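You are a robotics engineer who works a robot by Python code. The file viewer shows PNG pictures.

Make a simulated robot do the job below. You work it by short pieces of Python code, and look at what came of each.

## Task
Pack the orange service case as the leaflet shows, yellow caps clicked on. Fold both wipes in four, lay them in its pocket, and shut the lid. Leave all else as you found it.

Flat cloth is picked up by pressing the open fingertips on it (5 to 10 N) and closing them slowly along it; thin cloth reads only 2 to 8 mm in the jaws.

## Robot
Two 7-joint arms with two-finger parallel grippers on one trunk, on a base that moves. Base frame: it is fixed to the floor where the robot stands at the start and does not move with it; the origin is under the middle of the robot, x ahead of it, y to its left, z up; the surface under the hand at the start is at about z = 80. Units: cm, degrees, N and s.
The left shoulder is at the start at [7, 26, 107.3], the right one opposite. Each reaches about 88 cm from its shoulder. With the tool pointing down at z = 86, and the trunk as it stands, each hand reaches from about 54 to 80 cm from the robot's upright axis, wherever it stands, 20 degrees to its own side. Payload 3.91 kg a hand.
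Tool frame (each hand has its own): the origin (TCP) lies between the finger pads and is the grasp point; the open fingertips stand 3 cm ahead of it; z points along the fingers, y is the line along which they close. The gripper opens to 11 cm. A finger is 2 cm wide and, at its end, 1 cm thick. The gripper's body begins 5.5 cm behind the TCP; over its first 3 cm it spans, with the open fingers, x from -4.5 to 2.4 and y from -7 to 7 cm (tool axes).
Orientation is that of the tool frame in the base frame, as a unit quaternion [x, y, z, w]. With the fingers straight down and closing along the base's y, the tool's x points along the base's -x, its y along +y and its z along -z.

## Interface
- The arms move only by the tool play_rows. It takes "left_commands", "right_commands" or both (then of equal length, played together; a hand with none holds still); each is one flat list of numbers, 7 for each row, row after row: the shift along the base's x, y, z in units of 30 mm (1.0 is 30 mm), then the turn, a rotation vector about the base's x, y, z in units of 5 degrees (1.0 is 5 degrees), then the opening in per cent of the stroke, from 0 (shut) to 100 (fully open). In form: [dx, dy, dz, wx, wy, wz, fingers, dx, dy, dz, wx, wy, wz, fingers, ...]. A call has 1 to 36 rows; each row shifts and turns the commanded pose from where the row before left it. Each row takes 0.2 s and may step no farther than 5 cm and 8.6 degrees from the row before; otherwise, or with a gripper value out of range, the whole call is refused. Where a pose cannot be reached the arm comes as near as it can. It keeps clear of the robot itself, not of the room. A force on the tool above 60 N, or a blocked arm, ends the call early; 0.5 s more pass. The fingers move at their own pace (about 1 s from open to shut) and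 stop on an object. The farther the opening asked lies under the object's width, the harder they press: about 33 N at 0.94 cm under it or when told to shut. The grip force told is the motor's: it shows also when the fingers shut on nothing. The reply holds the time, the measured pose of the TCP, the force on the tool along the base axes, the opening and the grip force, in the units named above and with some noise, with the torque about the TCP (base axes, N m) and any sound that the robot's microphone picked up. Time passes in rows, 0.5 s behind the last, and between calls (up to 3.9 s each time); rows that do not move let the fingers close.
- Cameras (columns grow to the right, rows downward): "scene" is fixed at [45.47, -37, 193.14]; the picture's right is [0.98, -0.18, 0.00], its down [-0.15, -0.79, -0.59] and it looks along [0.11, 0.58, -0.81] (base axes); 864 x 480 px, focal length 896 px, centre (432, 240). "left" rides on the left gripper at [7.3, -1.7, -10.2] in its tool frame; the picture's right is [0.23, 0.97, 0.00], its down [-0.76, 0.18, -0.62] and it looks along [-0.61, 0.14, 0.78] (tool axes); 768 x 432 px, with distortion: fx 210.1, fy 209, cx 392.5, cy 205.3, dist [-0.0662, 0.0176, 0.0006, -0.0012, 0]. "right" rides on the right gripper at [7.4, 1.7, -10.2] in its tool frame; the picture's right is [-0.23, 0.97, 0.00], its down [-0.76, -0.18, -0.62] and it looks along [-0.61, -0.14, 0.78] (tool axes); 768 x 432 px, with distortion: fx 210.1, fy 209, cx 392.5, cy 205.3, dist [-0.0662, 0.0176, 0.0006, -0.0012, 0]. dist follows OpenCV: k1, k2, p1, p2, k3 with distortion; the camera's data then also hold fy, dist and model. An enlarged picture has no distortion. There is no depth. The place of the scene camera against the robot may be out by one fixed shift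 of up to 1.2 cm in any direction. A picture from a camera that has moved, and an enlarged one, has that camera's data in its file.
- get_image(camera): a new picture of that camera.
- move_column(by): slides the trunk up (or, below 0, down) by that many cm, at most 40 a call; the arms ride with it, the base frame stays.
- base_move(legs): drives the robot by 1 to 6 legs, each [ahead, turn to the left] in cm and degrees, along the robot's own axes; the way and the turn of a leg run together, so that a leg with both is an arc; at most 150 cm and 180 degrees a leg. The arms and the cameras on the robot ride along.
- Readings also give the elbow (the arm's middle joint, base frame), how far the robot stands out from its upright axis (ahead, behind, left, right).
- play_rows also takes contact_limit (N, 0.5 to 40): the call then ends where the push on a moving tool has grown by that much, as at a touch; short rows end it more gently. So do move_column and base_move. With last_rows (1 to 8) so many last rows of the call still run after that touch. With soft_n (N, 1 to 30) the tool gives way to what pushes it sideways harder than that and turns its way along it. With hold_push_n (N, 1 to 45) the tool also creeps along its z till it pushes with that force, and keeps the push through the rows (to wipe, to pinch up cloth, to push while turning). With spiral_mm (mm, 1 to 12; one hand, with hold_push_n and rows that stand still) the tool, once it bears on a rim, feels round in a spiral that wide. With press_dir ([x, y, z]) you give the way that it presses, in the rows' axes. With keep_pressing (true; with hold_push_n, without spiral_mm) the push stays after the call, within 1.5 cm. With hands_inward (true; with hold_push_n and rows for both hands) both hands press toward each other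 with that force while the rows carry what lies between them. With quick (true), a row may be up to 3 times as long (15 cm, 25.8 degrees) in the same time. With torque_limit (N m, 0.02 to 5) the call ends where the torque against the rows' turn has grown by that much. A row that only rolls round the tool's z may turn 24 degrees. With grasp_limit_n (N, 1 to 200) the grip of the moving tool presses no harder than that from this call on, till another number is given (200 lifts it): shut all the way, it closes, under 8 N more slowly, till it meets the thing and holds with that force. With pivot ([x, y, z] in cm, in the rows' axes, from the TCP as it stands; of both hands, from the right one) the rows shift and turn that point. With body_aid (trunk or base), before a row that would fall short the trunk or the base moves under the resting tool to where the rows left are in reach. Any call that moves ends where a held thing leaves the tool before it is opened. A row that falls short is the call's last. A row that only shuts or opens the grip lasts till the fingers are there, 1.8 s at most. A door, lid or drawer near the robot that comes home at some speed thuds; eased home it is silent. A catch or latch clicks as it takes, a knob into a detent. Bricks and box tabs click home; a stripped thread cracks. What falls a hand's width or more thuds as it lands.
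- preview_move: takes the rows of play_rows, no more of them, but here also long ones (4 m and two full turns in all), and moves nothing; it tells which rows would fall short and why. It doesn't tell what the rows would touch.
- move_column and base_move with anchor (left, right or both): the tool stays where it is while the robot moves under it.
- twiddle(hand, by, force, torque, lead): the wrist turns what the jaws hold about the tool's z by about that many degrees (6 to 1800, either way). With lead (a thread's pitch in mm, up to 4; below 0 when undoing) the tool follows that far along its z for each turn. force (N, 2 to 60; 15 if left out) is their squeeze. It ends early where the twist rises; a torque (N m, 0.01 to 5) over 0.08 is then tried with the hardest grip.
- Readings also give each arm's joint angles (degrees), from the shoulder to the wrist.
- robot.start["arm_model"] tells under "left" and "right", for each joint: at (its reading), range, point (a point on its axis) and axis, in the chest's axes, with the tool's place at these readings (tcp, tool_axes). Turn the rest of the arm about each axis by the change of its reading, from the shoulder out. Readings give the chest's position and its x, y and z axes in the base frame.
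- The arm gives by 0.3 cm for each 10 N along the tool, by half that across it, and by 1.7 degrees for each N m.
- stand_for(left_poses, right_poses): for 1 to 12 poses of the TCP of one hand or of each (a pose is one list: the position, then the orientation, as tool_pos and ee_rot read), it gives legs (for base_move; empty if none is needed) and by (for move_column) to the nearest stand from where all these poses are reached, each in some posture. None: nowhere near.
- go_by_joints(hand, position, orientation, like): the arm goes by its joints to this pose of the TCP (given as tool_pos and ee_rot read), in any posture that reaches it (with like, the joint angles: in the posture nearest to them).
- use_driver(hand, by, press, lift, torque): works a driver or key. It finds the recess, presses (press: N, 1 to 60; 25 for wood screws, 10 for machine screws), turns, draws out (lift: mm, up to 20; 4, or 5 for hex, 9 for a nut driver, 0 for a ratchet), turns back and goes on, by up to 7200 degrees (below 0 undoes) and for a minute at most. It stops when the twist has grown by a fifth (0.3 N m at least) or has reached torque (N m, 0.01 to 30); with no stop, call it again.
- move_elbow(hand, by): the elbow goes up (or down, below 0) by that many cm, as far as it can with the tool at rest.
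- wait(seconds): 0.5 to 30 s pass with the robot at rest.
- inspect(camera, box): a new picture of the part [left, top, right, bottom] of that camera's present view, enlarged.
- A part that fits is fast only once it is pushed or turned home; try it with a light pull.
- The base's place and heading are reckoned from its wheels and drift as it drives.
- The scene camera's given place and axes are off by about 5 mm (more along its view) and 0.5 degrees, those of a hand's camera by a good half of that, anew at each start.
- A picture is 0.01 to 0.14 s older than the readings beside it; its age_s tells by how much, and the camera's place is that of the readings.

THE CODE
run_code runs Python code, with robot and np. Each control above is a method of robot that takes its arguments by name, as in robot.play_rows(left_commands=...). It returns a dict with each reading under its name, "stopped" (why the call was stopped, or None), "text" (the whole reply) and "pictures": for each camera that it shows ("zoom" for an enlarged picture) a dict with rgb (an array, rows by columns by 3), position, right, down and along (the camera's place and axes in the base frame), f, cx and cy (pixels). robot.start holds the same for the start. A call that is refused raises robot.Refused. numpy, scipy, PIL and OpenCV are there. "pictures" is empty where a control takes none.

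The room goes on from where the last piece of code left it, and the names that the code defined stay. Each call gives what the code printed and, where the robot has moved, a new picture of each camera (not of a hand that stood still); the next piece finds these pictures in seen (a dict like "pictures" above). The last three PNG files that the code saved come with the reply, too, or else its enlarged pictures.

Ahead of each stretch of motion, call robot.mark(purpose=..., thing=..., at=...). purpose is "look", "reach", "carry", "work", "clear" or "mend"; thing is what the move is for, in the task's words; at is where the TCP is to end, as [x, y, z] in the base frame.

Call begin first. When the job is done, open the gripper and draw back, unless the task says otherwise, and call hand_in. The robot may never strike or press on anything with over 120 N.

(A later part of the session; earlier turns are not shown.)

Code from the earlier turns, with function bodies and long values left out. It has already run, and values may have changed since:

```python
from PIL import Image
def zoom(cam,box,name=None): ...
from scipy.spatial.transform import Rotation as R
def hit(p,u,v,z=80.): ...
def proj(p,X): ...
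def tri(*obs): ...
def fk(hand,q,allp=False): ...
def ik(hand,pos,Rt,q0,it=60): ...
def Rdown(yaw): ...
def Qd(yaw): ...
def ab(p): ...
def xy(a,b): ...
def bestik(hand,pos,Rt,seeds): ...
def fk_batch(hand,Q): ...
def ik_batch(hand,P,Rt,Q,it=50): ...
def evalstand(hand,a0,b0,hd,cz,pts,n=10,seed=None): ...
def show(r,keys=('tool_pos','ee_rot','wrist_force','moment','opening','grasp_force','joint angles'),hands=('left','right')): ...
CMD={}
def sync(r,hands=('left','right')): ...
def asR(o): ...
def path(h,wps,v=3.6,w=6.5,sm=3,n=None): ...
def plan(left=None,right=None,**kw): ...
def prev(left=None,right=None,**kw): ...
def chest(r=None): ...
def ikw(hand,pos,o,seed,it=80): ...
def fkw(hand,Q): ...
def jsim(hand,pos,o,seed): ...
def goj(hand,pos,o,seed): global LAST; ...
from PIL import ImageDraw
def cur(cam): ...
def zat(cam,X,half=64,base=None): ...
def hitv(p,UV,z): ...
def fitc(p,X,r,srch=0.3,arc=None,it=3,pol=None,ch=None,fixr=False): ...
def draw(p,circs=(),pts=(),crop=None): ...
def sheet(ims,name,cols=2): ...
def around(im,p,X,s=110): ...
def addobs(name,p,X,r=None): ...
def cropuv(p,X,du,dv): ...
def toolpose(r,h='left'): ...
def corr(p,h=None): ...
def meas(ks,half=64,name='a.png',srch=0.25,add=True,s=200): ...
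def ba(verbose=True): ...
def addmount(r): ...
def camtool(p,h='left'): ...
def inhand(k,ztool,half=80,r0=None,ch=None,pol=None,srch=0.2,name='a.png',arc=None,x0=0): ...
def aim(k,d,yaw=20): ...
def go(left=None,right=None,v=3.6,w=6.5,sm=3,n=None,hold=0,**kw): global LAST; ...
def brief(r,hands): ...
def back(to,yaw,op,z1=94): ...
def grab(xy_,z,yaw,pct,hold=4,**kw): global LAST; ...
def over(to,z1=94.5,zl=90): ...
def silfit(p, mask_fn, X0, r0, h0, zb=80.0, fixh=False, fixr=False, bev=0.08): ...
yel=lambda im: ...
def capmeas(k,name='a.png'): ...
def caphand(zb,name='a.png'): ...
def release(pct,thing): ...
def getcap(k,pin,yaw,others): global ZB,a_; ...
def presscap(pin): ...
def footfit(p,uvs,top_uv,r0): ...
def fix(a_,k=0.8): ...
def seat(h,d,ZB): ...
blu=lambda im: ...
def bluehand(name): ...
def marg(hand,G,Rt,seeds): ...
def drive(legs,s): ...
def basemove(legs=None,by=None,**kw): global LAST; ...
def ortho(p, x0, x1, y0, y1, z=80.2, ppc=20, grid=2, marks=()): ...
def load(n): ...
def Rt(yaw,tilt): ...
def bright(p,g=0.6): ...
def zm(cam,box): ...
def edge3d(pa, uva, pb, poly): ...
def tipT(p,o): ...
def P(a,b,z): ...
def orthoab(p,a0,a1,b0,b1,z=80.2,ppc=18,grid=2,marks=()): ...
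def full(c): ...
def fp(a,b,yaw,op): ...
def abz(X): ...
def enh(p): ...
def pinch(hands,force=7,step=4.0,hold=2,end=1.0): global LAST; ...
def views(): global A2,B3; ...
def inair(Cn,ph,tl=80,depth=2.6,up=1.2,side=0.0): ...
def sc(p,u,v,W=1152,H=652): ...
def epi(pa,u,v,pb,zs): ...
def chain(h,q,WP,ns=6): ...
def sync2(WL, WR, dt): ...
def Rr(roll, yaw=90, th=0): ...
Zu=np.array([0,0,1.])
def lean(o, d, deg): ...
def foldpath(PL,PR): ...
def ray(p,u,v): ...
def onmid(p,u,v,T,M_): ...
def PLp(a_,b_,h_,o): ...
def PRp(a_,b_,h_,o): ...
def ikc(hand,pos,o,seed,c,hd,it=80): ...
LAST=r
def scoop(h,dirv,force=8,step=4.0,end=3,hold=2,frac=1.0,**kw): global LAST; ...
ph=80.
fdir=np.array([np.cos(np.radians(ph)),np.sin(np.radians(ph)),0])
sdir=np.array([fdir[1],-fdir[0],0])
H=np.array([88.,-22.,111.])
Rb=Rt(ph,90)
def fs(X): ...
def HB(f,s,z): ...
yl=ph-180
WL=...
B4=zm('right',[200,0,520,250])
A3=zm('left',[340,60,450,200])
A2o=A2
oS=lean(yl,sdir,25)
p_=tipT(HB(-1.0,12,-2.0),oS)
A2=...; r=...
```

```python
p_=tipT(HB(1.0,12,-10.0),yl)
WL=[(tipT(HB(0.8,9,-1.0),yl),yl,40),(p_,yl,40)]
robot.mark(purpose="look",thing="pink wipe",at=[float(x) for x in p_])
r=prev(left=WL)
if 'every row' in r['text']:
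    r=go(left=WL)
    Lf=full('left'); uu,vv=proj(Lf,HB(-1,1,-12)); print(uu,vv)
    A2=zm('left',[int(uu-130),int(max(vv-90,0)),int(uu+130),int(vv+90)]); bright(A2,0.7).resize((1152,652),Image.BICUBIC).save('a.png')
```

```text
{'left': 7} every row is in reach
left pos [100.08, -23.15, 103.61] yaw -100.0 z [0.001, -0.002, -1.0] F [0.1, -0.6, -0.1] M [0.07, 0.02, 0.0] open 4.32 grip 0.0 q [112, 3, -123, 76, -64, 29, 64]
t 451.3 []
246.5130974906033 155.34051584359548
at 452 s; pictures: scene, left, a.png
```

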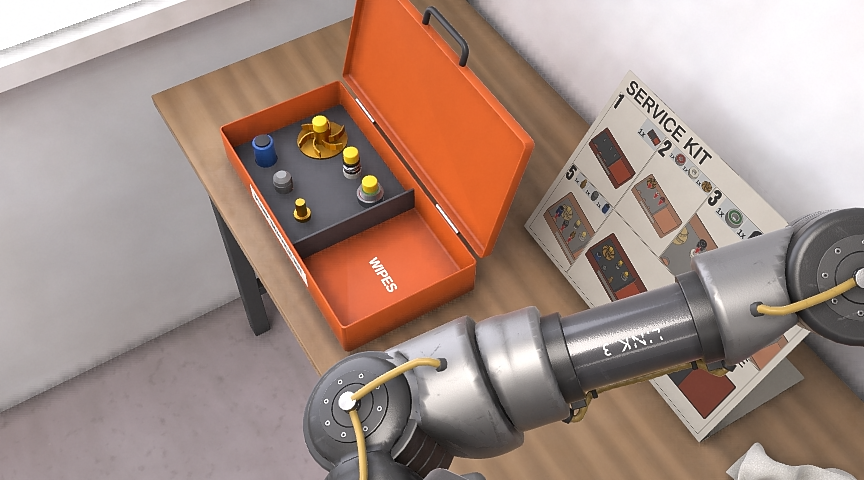

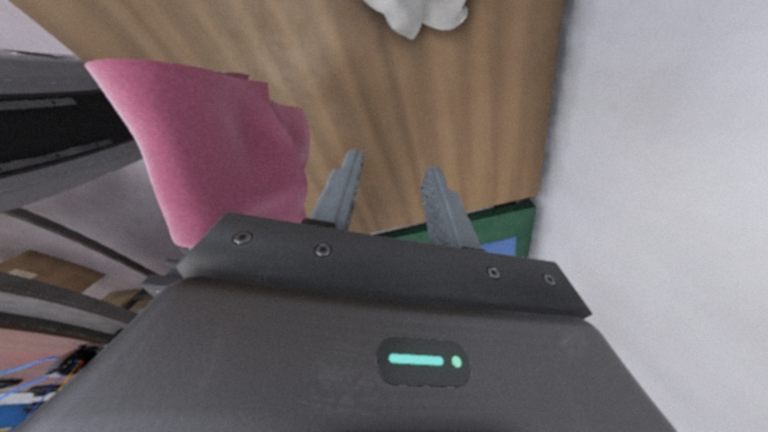

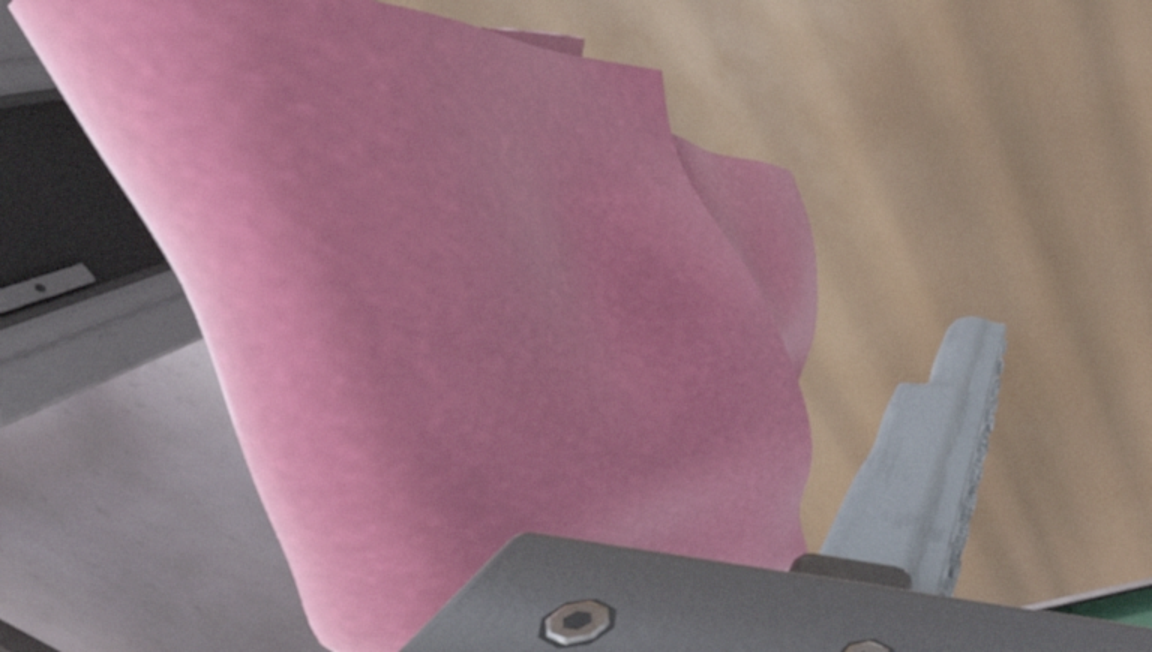

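```python
A4=zm('left',[60,20,340,260]); bright(A4,0.65).resize((1152,652),Image.BICUBIC).save('a.png')
print('ridge far L',[fs(x) if i==0 else x for i,x in enumerate(tri(sc(A2o,470,150),(Lf,85,64)))])
print('ridge near',[fs(x) if i==0 else x for i,x in enumerate(tri(sc(A2o,495,450),(Lf,176,243)))])
def epis(p,uv,zs,others):
    for z in zs:
        X=hit(*sc(p,*uv),z+111); print('   ',fs(X),[np.round(proj(q,X)*1.5).astype(int).tolist() for q in others])
for uv in ((662,72),(584,40),(790,170),(817,290),(800,380),(808,470)):
    print(uv); epis(A2,uv,(-12,-14,-16,-18,-20,-22,-24),[A2o,B4])
```

```text
ridge far L [[4.4, -2.2, -7.8], [0.16813591012039794, 0.16813591012040033]]
ridge near [[-3.7, 0.1, -5.1], [0.07750774257879069, 0.07750774257877477]]
(662, 72)
    [4.5, 3.3, -12.0] [[639, 163], [543, 285]]
    [4.0, 2.3, -14.0] [[604, 162], [546, 214]]
    [3.6, 1.3, -16.0] [[574, 161], [550, 126]]
    [3.1, 0.3, -18.0] [[548, 161], [556, 15]]
    [2.6, -0.6, -20.0] [[525, 160], [563, -131]]
    [2.1, -1.6, -22.0] [[504, 159], [573, -330]]
    [1.7, -2.6, -24.0] [[486, 159], [587, -619]]
(584, 40)
    [4.7, 2.0, -12.0] [[606, 147], [577, 275]]
    [4.3, 0.9, -14.0] [[569, 146], [589, 201]]
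    [3.8, -0.3, -16.0] [[537, 144], [604, 110]]
    [3.4, -1.4, -18.0] [[509, 142], [624, -5]]
    [2.9, -2.6, -20.0] [[484, 141], [649, -157]]
    [2.5, -3.7, -22.0] [[462, 140], [683, -364]]
    [2.0, -4.8, -24.0] [[442, 139], [733, -664]]
(790, 170)
    [3.4, 5.4, -12.0] [[685, 215], [478, 309]]
    [2.7, 4.7, -14.0] [[655, 216], [464, 241]]
    [2.1, 4.0, -16.0] [[628, 218], [446, 156]]
    [1.5, 3.3, -18.0] [[605, 219], [424, 45]]
    [0.8, 2.6, -20.0] [[585, 220], [393, -107]]
    [0.2, 2.0, -22.0] [[567, 221], [348, -323]]
    [-0.4, 1.3, -24.0] [[551, 222], [279, -660]]
(817, 290)
    [1.0, 5.8, -12.0] [[675, 282], [444, 334]]
    [0.1, 5.2, -14.0] [[646, 287], [418, 264]]
    [-0.8, 4.6, -16.0] [[621, 291], [382, 169]]
    [-1.8, 4.0, -18.0] [[599, 294], [331, 33]]
    [-2.7, 3.3, -20.0] [[580, 298], [253, -177]]
    [-3.7, 2.7, -22.0] [[563, 300], [114, -546]]
    [-4.6, 2.1, -24.0] [[548, 303], [-192, -1364]]
(800, 380)
    [-1.2, 5.4, -12.0] [[646, 336], [432, 357]]
    [-2.5, 4.7, -14.0] [[617, 343], [396, 282]]
    [-3.7, 4.0, -16.0] [[593, 349], [343, 171]]
    [-5.0, 3.4, -18.0] [[571, 355], [255, -14]]
    [-6.3, 2.7, -20.0] [[552, 359], [79, -384]]
    [-7.5, 2.0, -22.0] [[536, 363], [-443, -1481]]
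    [-8.8, 1.3, -24.0] [[521, 367], [-70847, -149419]]
(808, 470)
    [-3.8, 5.5, -12.0] [[630, 394], [390, 397]]
    [-5.4, 4.8, -14.0] [[602, 403], [327, 322]]
    [-7.0, 4.2, -16.0] [[578, 411], [216, 191]]
    [-8.6, 3.5, -18.0] [[558, 418], [-34, -105]]
    [-10.2, 2.8, -20.0] [[540, 424], [-1112, -1384]]
    [-11.8, 2.2, -22.0] [[524, 429], [3237, 3772]]
    [-13.4, 1.5, -24.0] [[510, 433], [1362, 1549]]
at 452 s; pictures: a.png
```

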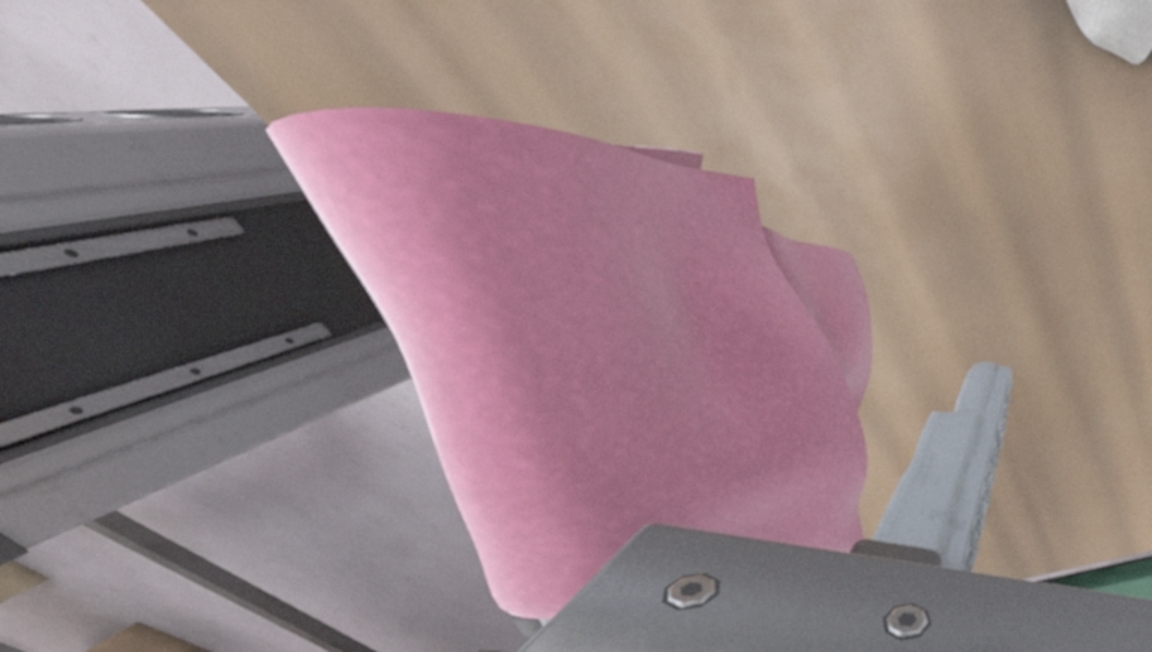

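```python
apex=HB(2.3,-1.5,-7.1)
yl2=-90.
s2=np.array([1.,0,0]); f2=np.array([0,1.,0])
oG=R.from_rotvec(np.radians(12)*np.cross(Zu,f2))*lean(yl2,-s2,45)
zG=oG.as_matrix()[:,2]; print(zG,oG.as_matrix()[:,0])
tipG=apex+2.3*zG
oM=lean(-95,-s2,12)
WL=[(tipT(HB(2,9,-1.0),yl),yl,50),(tipT(HB(2.5,1.5,1.5),oM),oM,60),(tipT(tipG-4.5*zG,oG),oG,62,2.5)]
r=prev(left=WL+[(tipT(tipG,oG),oG,62)],w=8)
if 'every row' in r['text']:
    robot.mark(purpose="reach",thing="pink wipe",at=[float(x) for x in tipT(tipG,oG)])
    r=go(left=WL,w=8)
    A2=zm('left',[290,30,510,230]); 
    im=bright(A2,0.7).resize((1152,652),Image.BICUBIC); d_=ImageDraw.Draw(im)
    yG=oG.as_matrix()[:,1]
    for X in (apex,tipG+3.4*yG,tipG-3.4*yG,HB(4.4,-2.2,-7.8),HB(-3.7,0.1,-5.1)):
        a_,b_=proj(A2,X)*1.5; d_.ellipse([a_-5,b_-5,a_+5,b_+5],outline=(0,255,0),width=2)
    im.save('a.png')
```

```text
[ 0.71 -0.15 -0.69] [-0.    0.98 -0.21]
{'left': 13} left hand would fall short: row 10, 11 (row 10: joint 4 at its end (1 is at the shoulder); short by 0.8 cm and 3.0 degrees; another posture of the arm reaches the last pose; with body_aid the robot looks for a place from which the rows are in reach)
at 452 s; pictures: scene
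```

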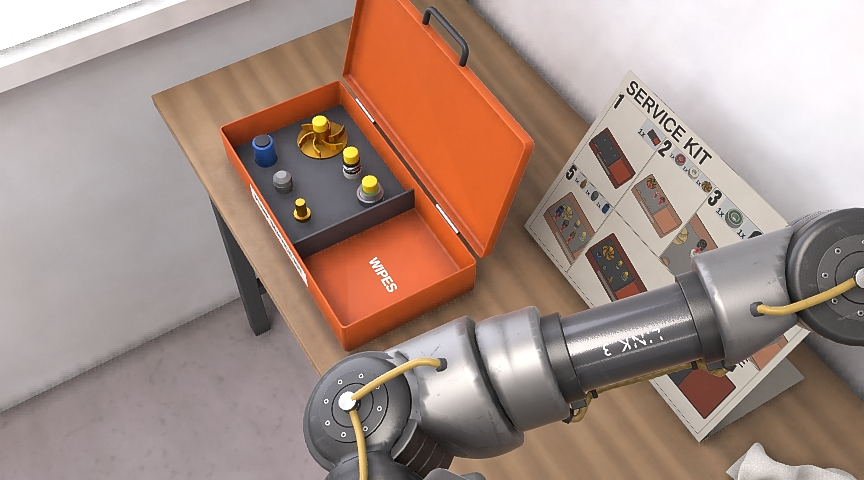

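```python
for ln,back in ((43,2.8),(40,3.0),(38,2.6)):
    oG=R.from_rotvec(np.radians(12)*np.cross(Zu,f2))*lean(yl2,-s2,ln)
    zG=oG.as_matrix()[:,2]; tipG=apex+2.3*zG
    WL=[(tipT(HB(2,9,-1.0),yl),yl,50),(tipT(HB(2.5,2.0,-0.5),oM),oM,60),(tipT(tipG-back*zG,oG),oG,62,2.5)]
    r=prev(left=WL+[(tipT(tipG,oG),oG,62)],w=8)
    if 'every row' in r['text']: break
if 'every row' in r['text']:
    print(ln,back)
    robot.mark(purpose="reach",thing="pink wipe",at=[float(x) for x in tipT(tipG,oG)])
    r=go(left=WL,w=8)
    A2=zm('left',[290,30,510,230]); 
    im=bright(A2,0.7).resize((1152,652),Image.BICUBIC); d_=ImageDraw.Draw(im)
    yG=oG.as_matrix()[:,1]
    for X in (apex,tipG+3.4*yG,tipG-3.4*yG,HB(4.4,-2.2,-7.8),HB(-3.7,0.1,-5.1)):
        a_,b_=proj(A2,X)*1.5; d_.ellipse([a_-5,b_-5,a_+5,b_+5],outline=(0,255,0),width=2)
    im.save('a.png')
```

```text
{'left': 12} every row is in reach
43 2.8
left pos [85.29, -19.19, 106.96] yaw -81.8 z [0.63, -0.141, -0.763] F [0.0, -0.6, 0.3] M [0.05, 0.03, 0.04] open 6.63 grip 0.1 q [140, -5, -147, 144, -31, -40, 128]
t 454.9 ['left hand out of reach, approached as far as the arm can: row 11 (row 11: joint 3, 4 at its end (1 is at the shoulder); short by 0.5 cm and 2.0 degrees)']
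at 455 s; pictures: scene, right, left, a.png
```

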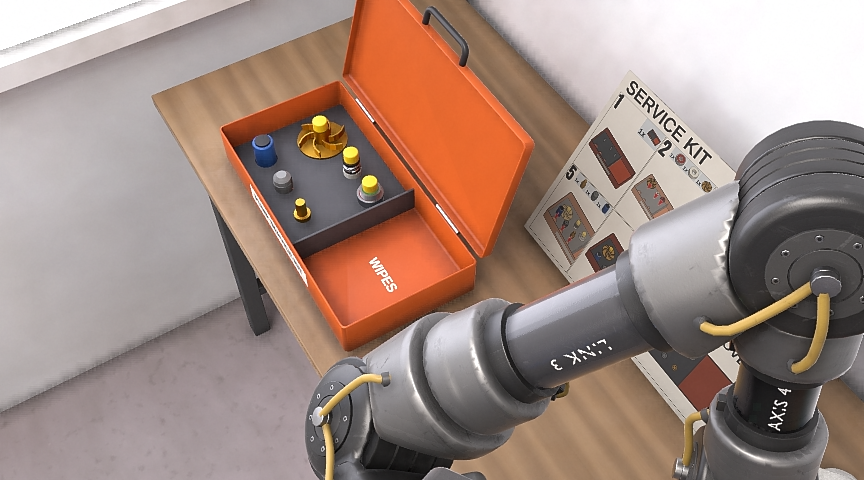

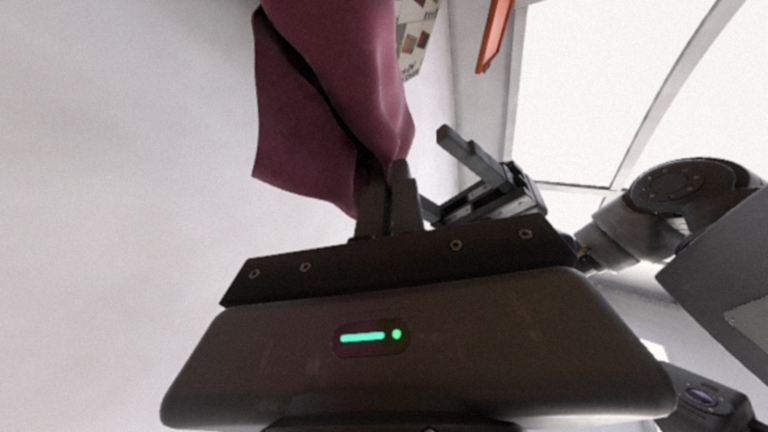

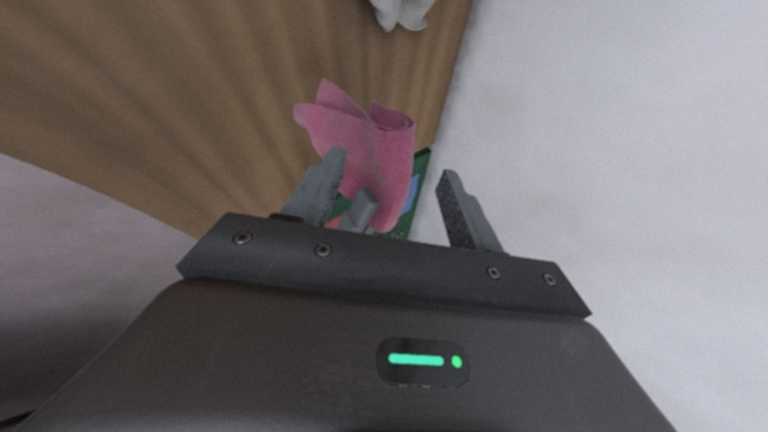

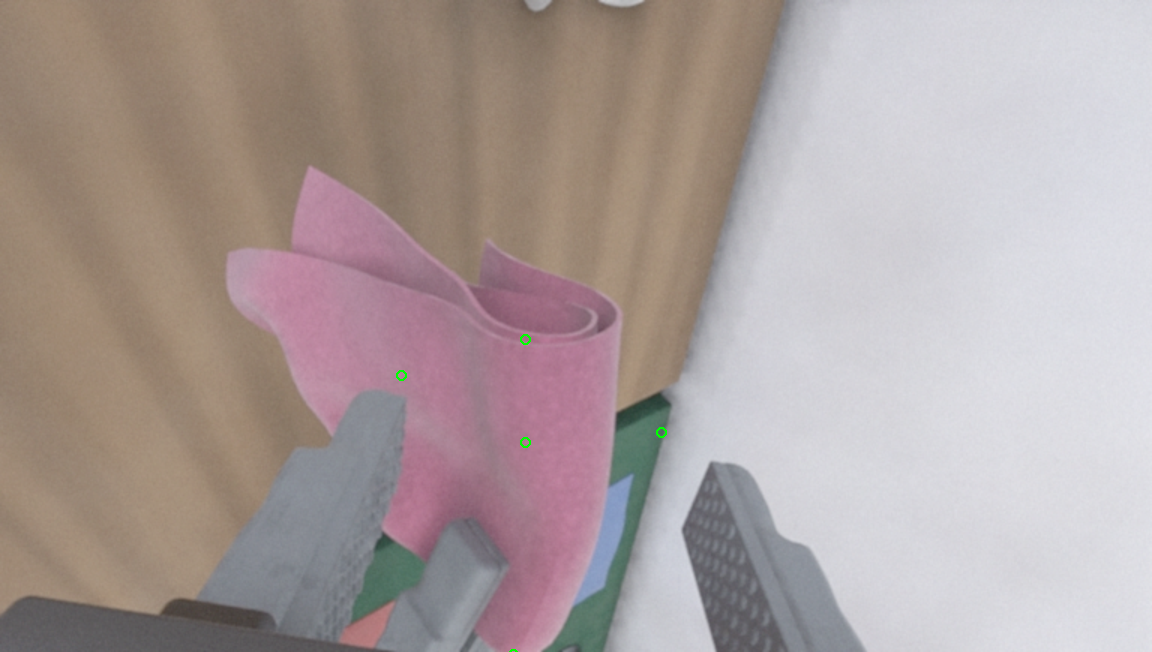

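```python
A5=zm('left',[280,60,440,170]); bright(A5,0.7).resize((1152,652),Image.BICUBIC).save('a.png')
def t2(a,b):
    X,e=tri(a,b); return fs(X),round(e[0],2)
print(t2(sc(A2,487,240),sc(A4,753,180)),t2(sc(A2,487,240),sc(A4,703,154)),t2(sc(A2,310,166),sc(A4,703,154)),t2(sc(A2,310,166),sc(A4,753,180)))
print(t2(sc(A2,228,255),sc(A4,850,253)),t2(sc(A2,310,166),sc(A4,850,253)))
for uv in ((310,166),(235,250),(487,240),(470,287),(620,315),(540,345),(480,315)):
    print(uv); epis(A2,uv,(-6,-7,-8,-10,-13,-16,-19,-21),[A2o,A4])
```

```text
([3.8, 1.9, -14.7], 0.02) ([4.2, 1.1, -13.9], 0.15) ([3.2, -1.7, -18.8], 0.11) ([2.6, -0.9, -20.4], 0.05)
([-2.5, -0.1, -27.0], 1.06) ([0.5, 1.2, -24.2], 0.97)
(310, 166)
    [6.8, -8.2, -6.0] [[216, -36], [-916, -329]]
    [6.5, -7.7, -7.0] [[255, -11], [-532, -213]]
    [6.3, -7.2, -8.0] [[290, 11], [-261, -131]]
    [5.7, -6.2, -10.0] [[348, 48], [96, -22]]
    [4.8, -4.7, -13.0] [[415, 91], [404, 71]]
    [3.9, -3.1, -16.0] [[465, 123], [587, 127]]
    [3.0, -1.6, -19.0] [[504, 148], [709, 163]]
    [2.4, -0.6, -21.0] [[526, 161], [770, 182]]
(235, 250)
    [5.8, -8.8, -6.0] [[193, 14], [-794, -177]]
    [5.4, -8.4, -7.0] [[230, 42], [-453, -80]]
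    [4.9, -8.0, -8.0] [[262, 65], [-210, -11]]
    [4.0, -7.1, -10.0] [[316, 105], [113, 81]]
    [2.7, -5.8, -13.0] [[376, 150], [395, 162]]
    [1.4, -4.5, -16.0] [[422, 184], [565, 210]]
    [0.1, -3.3, -19.0] [[457, 210], [677, 242]]
    [-0.8, -2.4, -21.0] [[477, 225], [734, 258]]
(487, 240)
    [6.6, -5.7, -6.0] [[331, 8], [-492, -194]]
    [6.3, -4.8, -7.0] [[377, 35], [-164, -95]]
    [6.0, -3.9, -8.0] [[416, 59], [70, -24]]
    [5.3, -2.2, -10.0] [[482, 98], [380, 69]]
    [4.4, 0.4, -13.0] [[557, 143], [651, 151]]
    [3.4, 3.0, -16.0] [[613, 177], [813, 200]]
    [2.4, 5.6, -19.0] [[657, 203], [921, 233]]
    [1.8, 7.3, -21.0] [[681, 217], [975, 249]]
(470, 287)
    [5.9, -5.6, -6.0] [[332, 44], [-391, -96]]
    [5.5, -4.8, -7.0] [[376, 73], [-90, -9]]
    [5.1, -3.9, -8.0] [[415, 97], [126, 54]]
    [4.3, -2.2, -10.0] [[478, 138], [414, 138]]
    [3.0, 0.5, -13.0] [[551, 185], [668, 211]]
    [1.8, 3.1, -16.0] [[604, 220], [820, 256]]
    [0.6, 5.7, -19.0] [[646, 246], [922, 285]]
    [-0.3, 7.4, -21.0] [[669, 261], [973, 300]]
(620, 315)
    [6.0, -2.2, -6.0] [[473, 78], [-5, -11]]
    [5.6, -0.9, -7.0] [[524, 108], [258, 67]]
    [5.2, 0.5, -8.0] [[568, 134], [448, 123]]
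    [4.4, 3.1, -10.0] [[641, 176], [703, 198]]
    [3.2, 7.1, -13.0] [[724, 224], [929, 265]]
    [2.0, 11.2, -16.0] [[785, 260], [1066, 305]]
    [0.8, 15.2, -19.0] [[832, 287], [1157, 332]]
    [-0.0, 17.8, -21.0] [[858, 302], [1203, 346]]
(540, 345)
    [5.2, -3.8, -6.0] [[408, 100], [-98, 38]]
    [4.7, -2.6, -7.0] [[454, 130], [159, 110]]
    [4.2, -1.5, -8.0] [[494, 156], [345, 163]]
    [3.2, 0.7, -10.0] [[560, 199], [596, 234]]
    [1.7, 4.1, -13.0] [[635, 248], [819, 296]]
    [0.1, 7.5, -16.0] [[690, 284], [954, 335]]
    [-1.4, 10.9, -19.0] [[733, 312], [1045, 360]]
    [-2.4, 13.1, -21.0] [[756, 327], [1090, 373]]
(480, 315)
    [5.6, -5.2, -6.0] [[348, 68], [-298, -38]]
    [5.1, -4.3, -7.0] [[392, 97], [-15, 43]]
    [4.6, -3.4, -8.0] [[430, 122], [189, 101]]
    [3.7, -1.6, -10.0] [[494, 164], [463, 179]]
    [2.3, 1.2, -13.0] [[565, 212], [704, 248]]
    [0.9, 4.0, -16.0] [[619, 247], [850, 290]]
    [-0.5, 6.7, -19.0] [[660, 274], [948, 318]]
    [-1.4, 8.6, -21.0] [[683, 289], [997, 332]]
at 456 s; pictures: a.png
```

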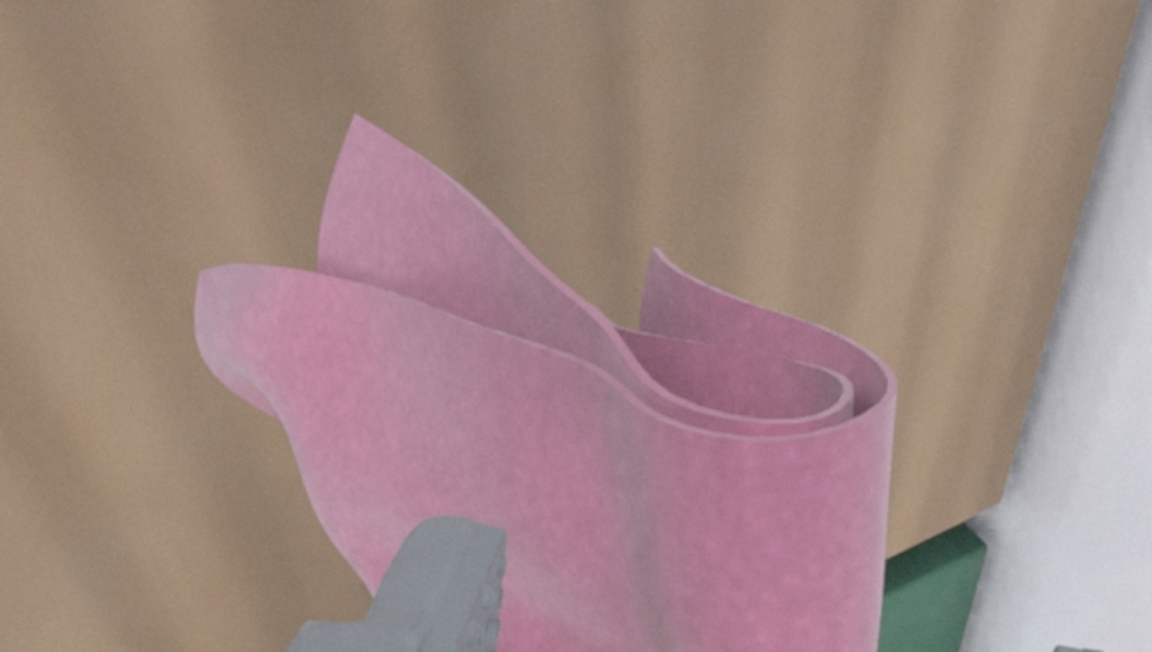

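```python
CMD['left'][0]=np.array(LAST['left_tool_pos'],float); CMD['left'][1]=R.from_quat(LAST['left_ee_rot'])
tipG=HB(1.9,-1.5,-7.1)+2.8*zG
robot.mark(purpose="reach",thing="pink wipe",at=[float(x) for x in tipT(tipG,oG)])
r=go(left=[(tipT(tipG,oG),oG,58)],v=1.2,sm=2)
print(tipT(tipG,oG),zG)
A5=zm('left',[280,60,480,220]); bright(A5,0.7).resize((1152,652),Image.BICUBIC).save('a.png')
```

```text
left pos [86.73, -19.8, 104.0] yaw -79.3 z [0.678, -0.151, -0.72] F [0.3, -0.7, 0.3] M [0.06, 0.06, 0.05] open 6.34 grip 0.0 q [130, -6, -145, 142, -42, -48, 136]
t 457.2 []
[ 86.72 -19.84 104.04] [ 0.68 -0.15 -0.72]
at 457 s; pictures: scene, right, left, a.png
```

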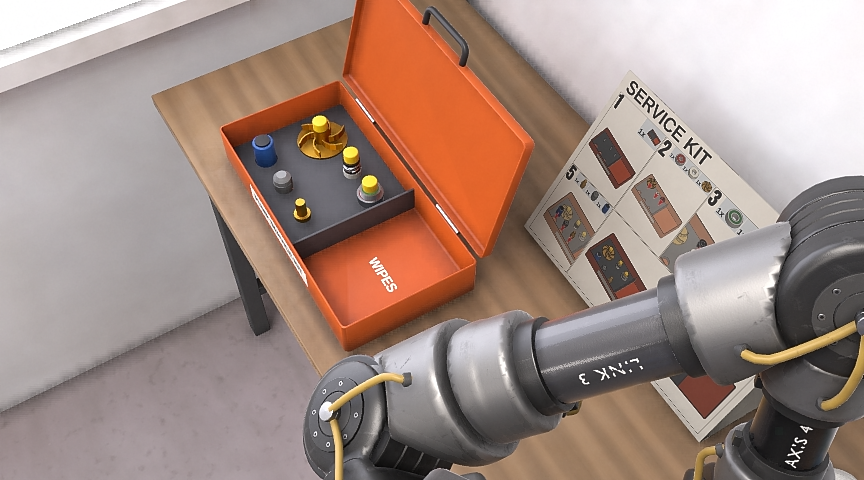

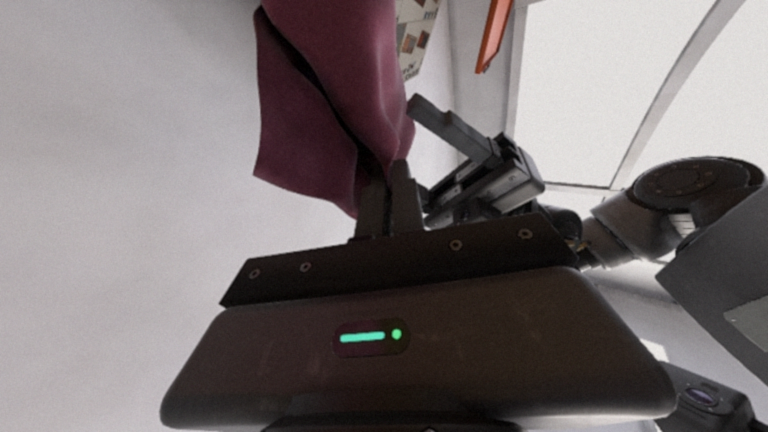

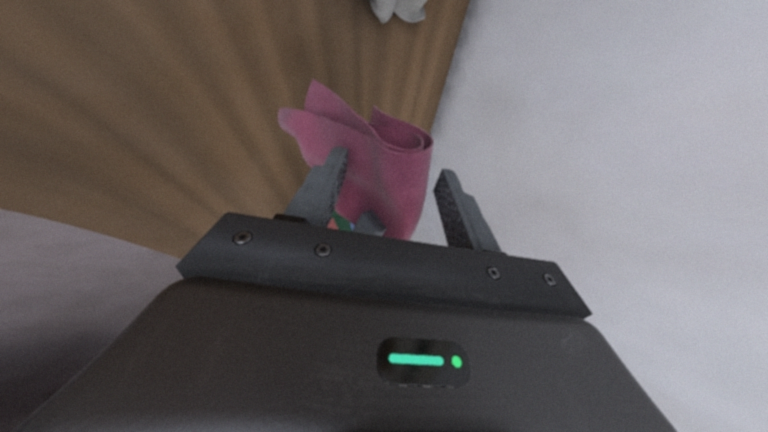

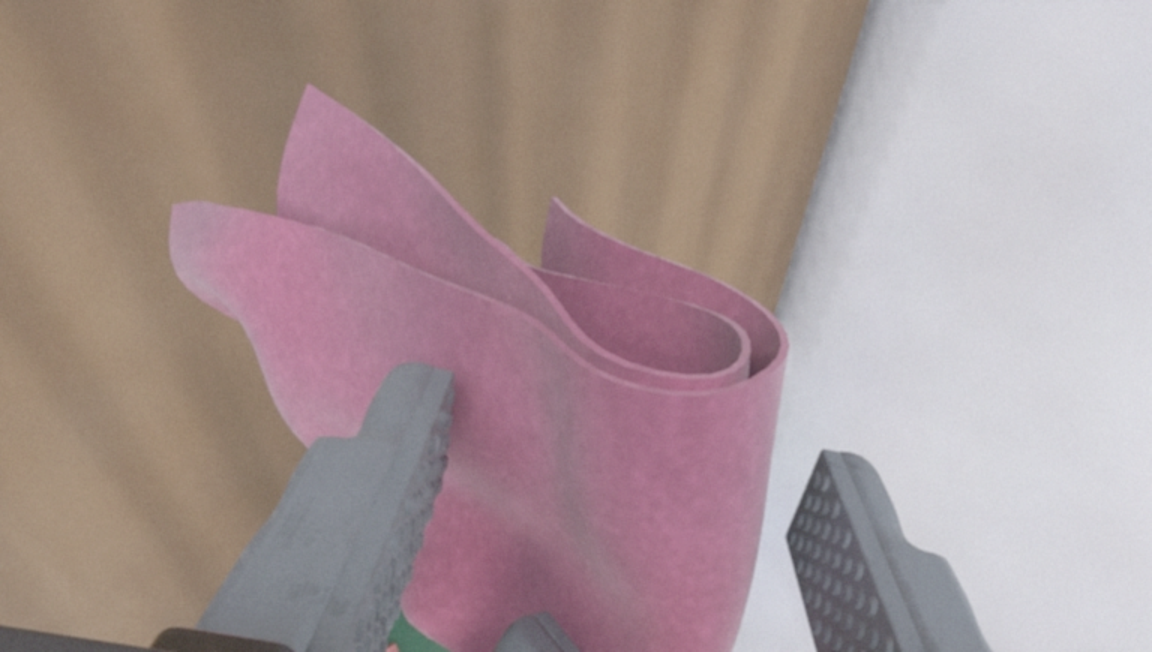

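```python
robot.mark(purpose="reach",thing="pink wipe",at=[float(x) for x in CMD['left'][0]])
r=go(left=[(None,None,0)],sm=1,n=1,hold=1,grasp_limit_n=12)
A5=zm('left',[280,60,480,220]); bright(A5,0.7).resize((1152,652),Image.BICUBIC).save('a.png')
B4=zm('right',[200,0,520,250]); bright(B4,0.5).resize((1152,652),Image.BICUBIC).save('b.png')
```

```text
left pos [86.64, -19.83, 104.0] yaw -79.5 z [0.676, -0.152, -0.721] F [-2.6, -0.9, 0.3] M [0.1, 0.18, -0.01] open 0.56 grip 14.0 q [130, -6, -144, 142, -42, -48, 135]
t 461.9 []
at 463 s; pictures: scene, right, left, a.png, b.png
```

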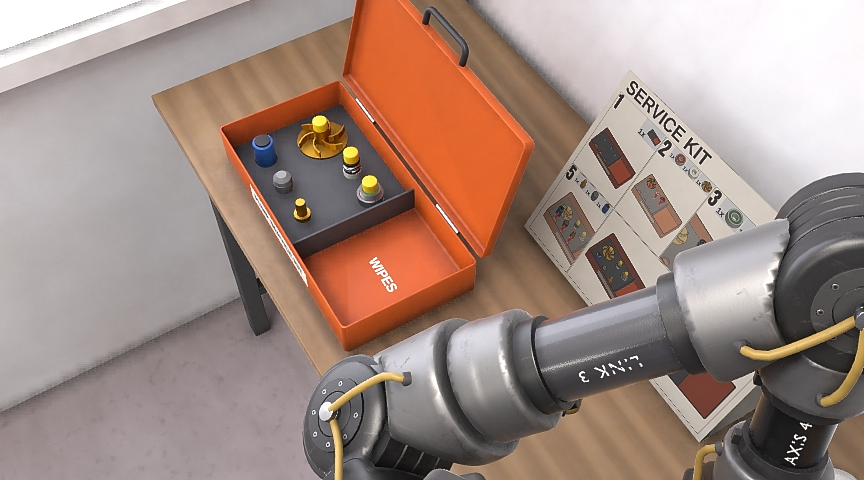

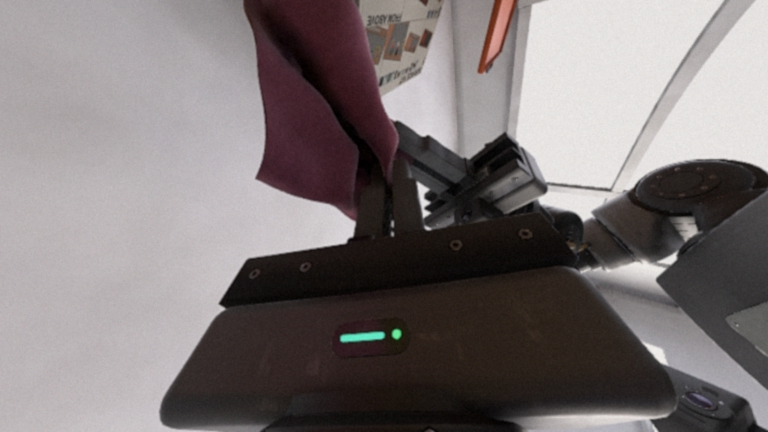

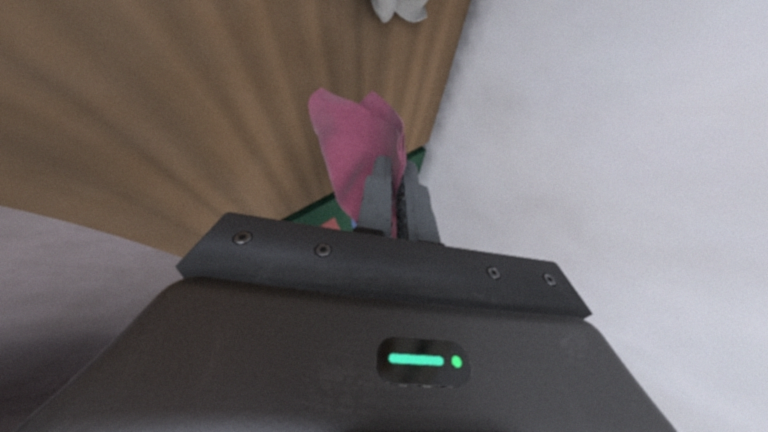

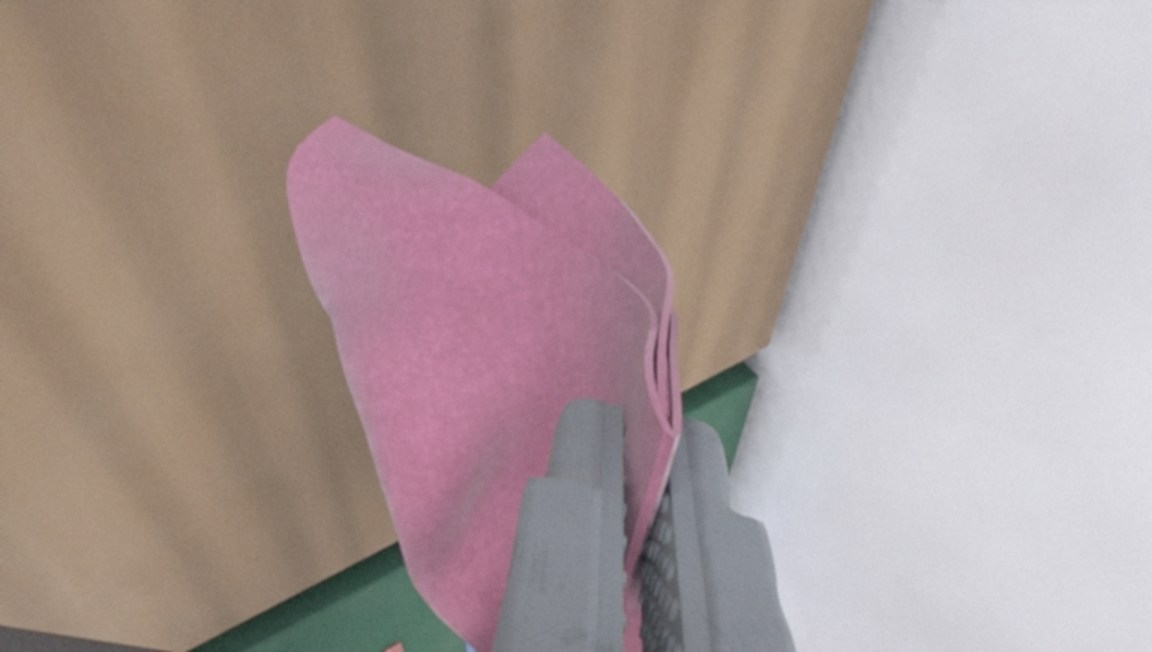

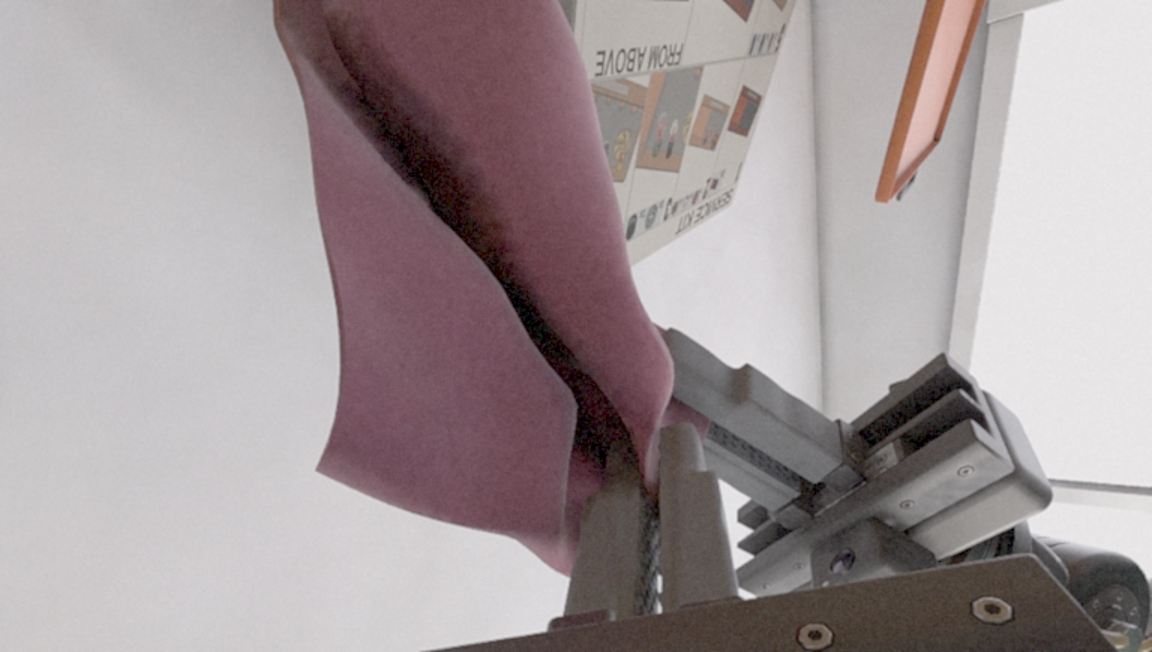

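```python
robot.mark(purpose="clear",thing="pink wipe",at=[float(x) for x in HB(-17,0.1,-8.5)])
r=go(right=[(HB(-4.6,-0.3,-7.8),Rb,14,0.3),(HB(-10,-0.3,-8.2),Rb,14,1.8)],sm=2)
robot.mark(purpose="carry",thing="pink wipe",at=[88,-16,110])
r=go(left=[(tipT([88.,-17,106],-70),-70)],right=[(HB(-17,0.1,-9.5),Rt(ph,80),25)],w=7)
A5=zm('left',[280,40,500,240]); bright(A5,0.7).resize((1152,652),Image.BICUBIC).save('a.png')
B4=zm('right',[300,40,520,240]); bright(B4,0.5).resize((1152,652),Image.BICUBIC).save('b.png')
```

```text
right pos [85.89, -31.87, 102.71] yaw 80.1 z [0.171, 0.985, -0.004] F [-2.2, 0.5, 0.8] M [-0.1, 0.04, -0.27] open 1.55 grip 0.1 q [59, 40, -92, 116, 6, 5, 59]
t 464.1 []
left pos [87.98, -16.95, 109.01] yaw -70.2 z [-0.002, 0.004, -1.0] F [-0.1, -0.9, -0.1] M [0.12, -0.03, -0.02] open 0.49 grip 12.1 q [128, 17, -125, 114, -56, 25, 113]
right pos [85.06, -38.79, 101.36] yaw 80.3 z [0.165, 0.971, -0.174] F [-2.1, 0.4, 0.6] M [-0.09, -0.01, -0.26] open 2.74 grip 0.0 q [64, 51, -93, 121, -2, 7, 62]
t 466.5 []
at 467 s; pictures: scene, right, left, a.png, b.png
```

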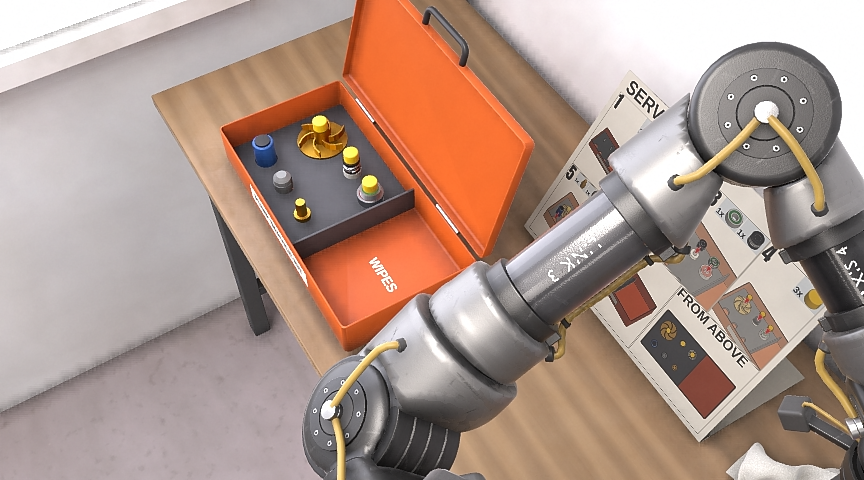

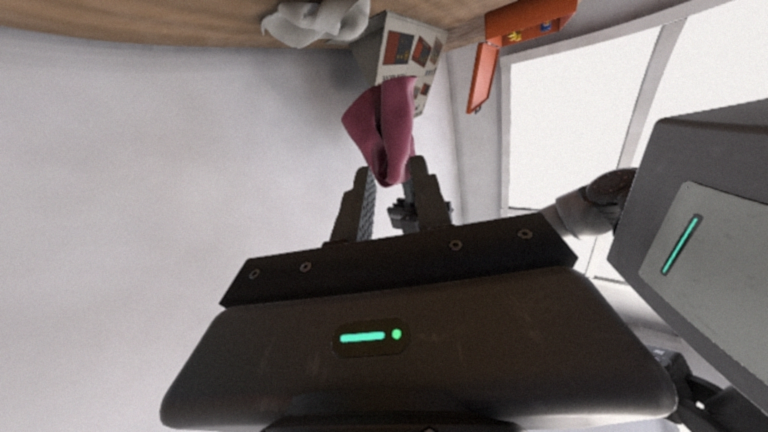

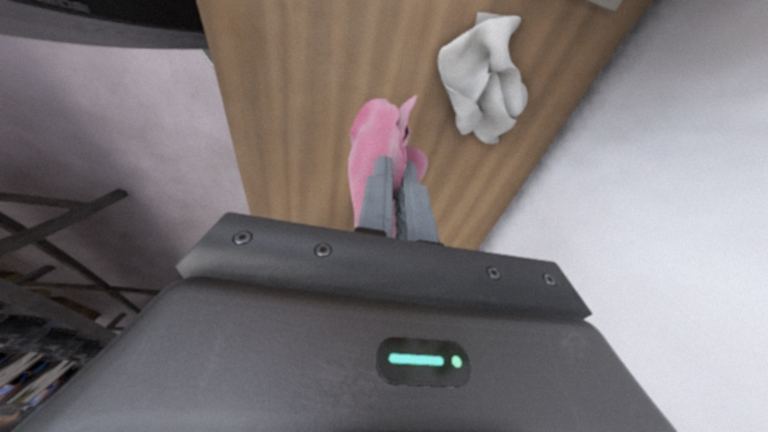

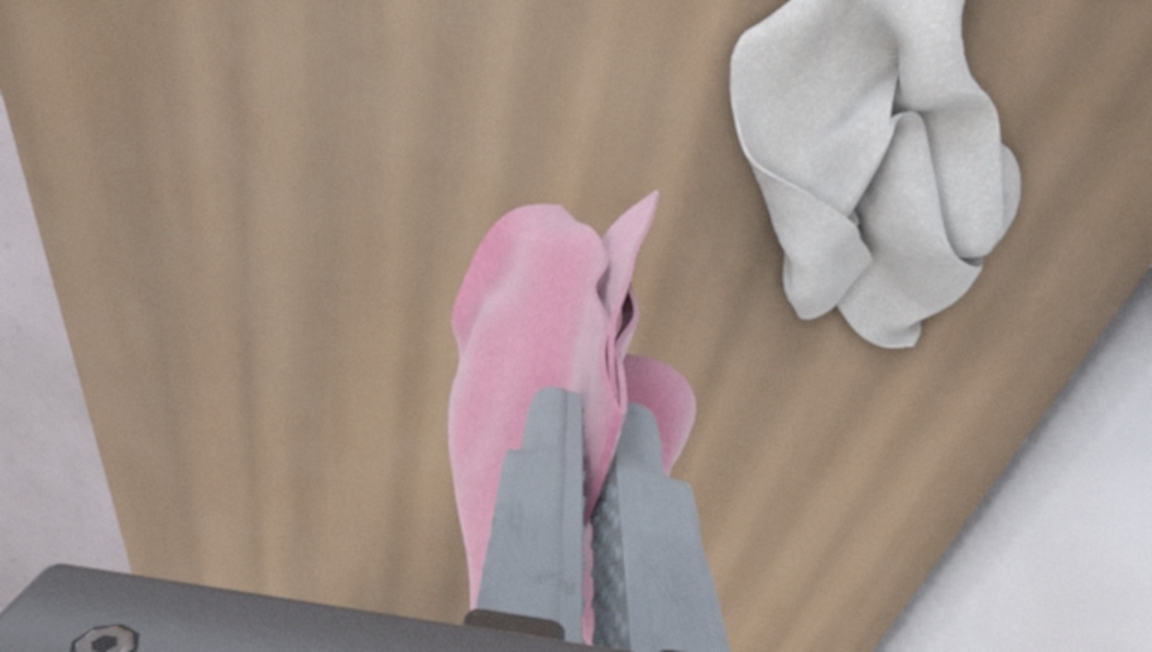

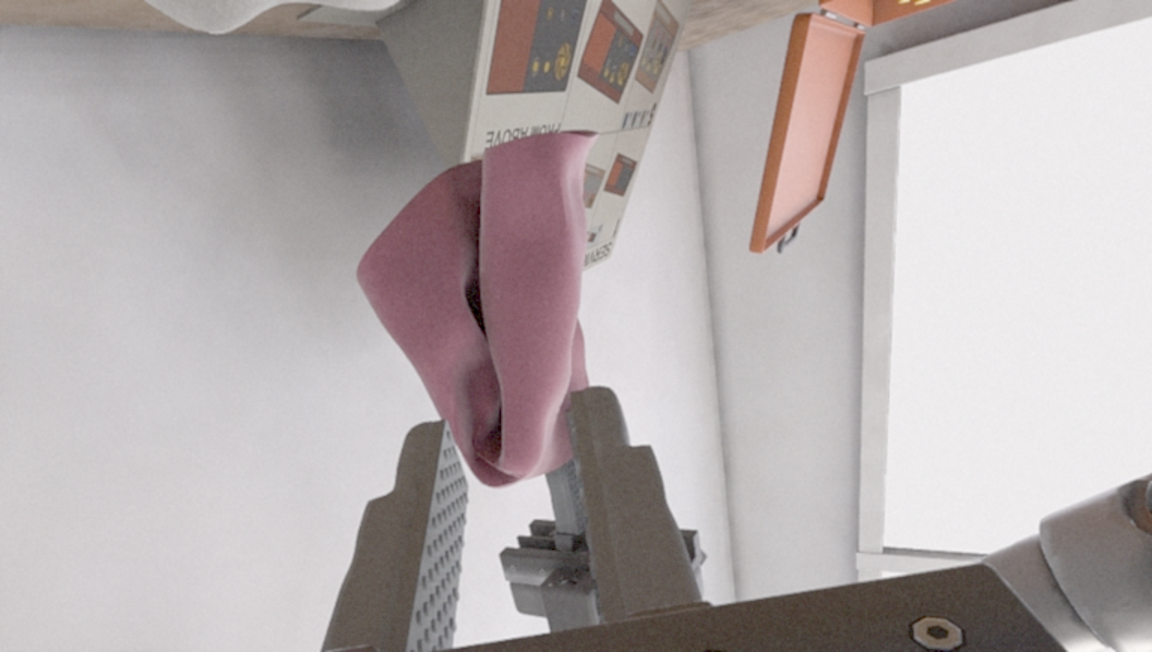

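```python
dl=np.array([np.cos(np.radians(200)),np.sin(np.radians(200)),0]); S0=np.array([87.,-17.5,80.])
WL=[(tipT(S0+12.5*Zu,-70),-70,None,3.0)]
for dd,hh,le in ((3,10,5),(8,6,15),(13,2.8,25),(15,1.8,28)):
    o=lean(-70,dl,le); WL.append((tipT(S0+dd*dl+hh*Zu,o),o,None,2.0))
r=prev(left=WL)
if 'every row' in r['text']:
    robot.mark(purpose="look",thing="pink wipe",at=[float(x) for x in WL[-1][0]])
    r=go(left=WL)
    A5=zm('left',[330,40,570,240]); bright(A5,0.7).resize((1152,652),Image.BICUBIC).save('a.png')
    B4=zm('right',[380,0,560,110]); bright(B4,0.6).resize((1152,652),Image.BICUBIC).save('b.png')
```

```text
{'left': 17} left hand would fall short: row 15, 16, 17 (row 15: joint 5, 7 at its end (1 is at the shoulder); short by 1.1 cm and 2.0 degrees; the last pose is in reach with the trunk moved by 10.0 cm; with body_aid the robot looks for a place from which the rows are in reach)
at 467 s; pictures: scene
```

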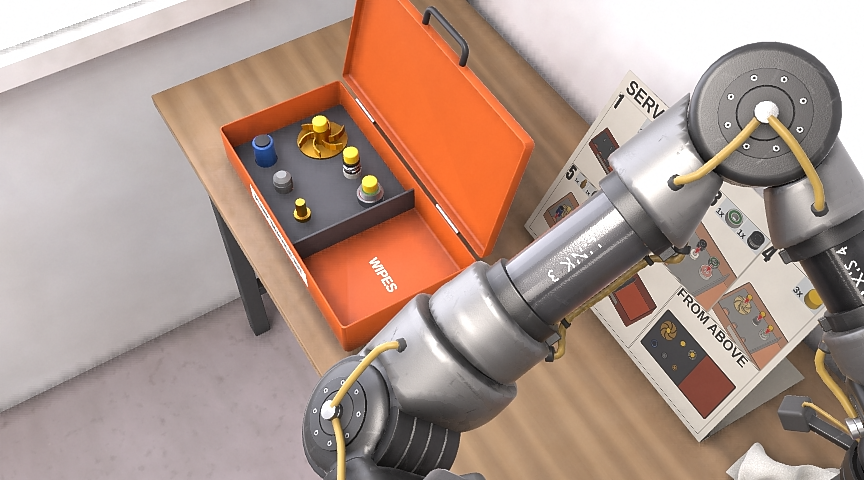

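```python
for lm in (18,12,6):
    WL=[(tipT(S0+12.5*Zu,-70),-70,None,3.0)]
    for dd,hh,le in ((3,10,0.2),(8,6,0.6),(12.5,2.8,0.9),(14,1.8,1)):
        o=lean(-70,dl,le*lm); WL.append((tipT(S0+dd*dl+hh*Zu,o),o,None,2.0))
    r=prev(left=WL)
    if 'every row' in r['text']: break
if 'every row' in r['text']:
    robot.mark(purpose="look",thing="pink wipe",at=[float(x) for x in WL[-1][0]])
    r=go(left=WL)
    A5=zm('left',[330,40,570,240]); bright(A5,0.7).resize((1152,652),Image.BICUBIC).save('a.png')
    B4=zm('right',[380,0,560,110]); bright(B4,0.6).resize((1152,652),Image.BICUBIC).save('b.png')
```

```text
{'left': 16} every row is in reach
left pos [72.97, -22.53, 84.64] yaw -70.3 z [0.287, 0.11, -0.952] F [0.3, -0.7, 0.6] M [0.09, 0.0, 0.02] open 0.49 grip 12.4 q [92, -15, -133, 130, -72, -30, 165]
t 470.9 []
at 471 s; pictures: scene, left, a.png, b.png
```

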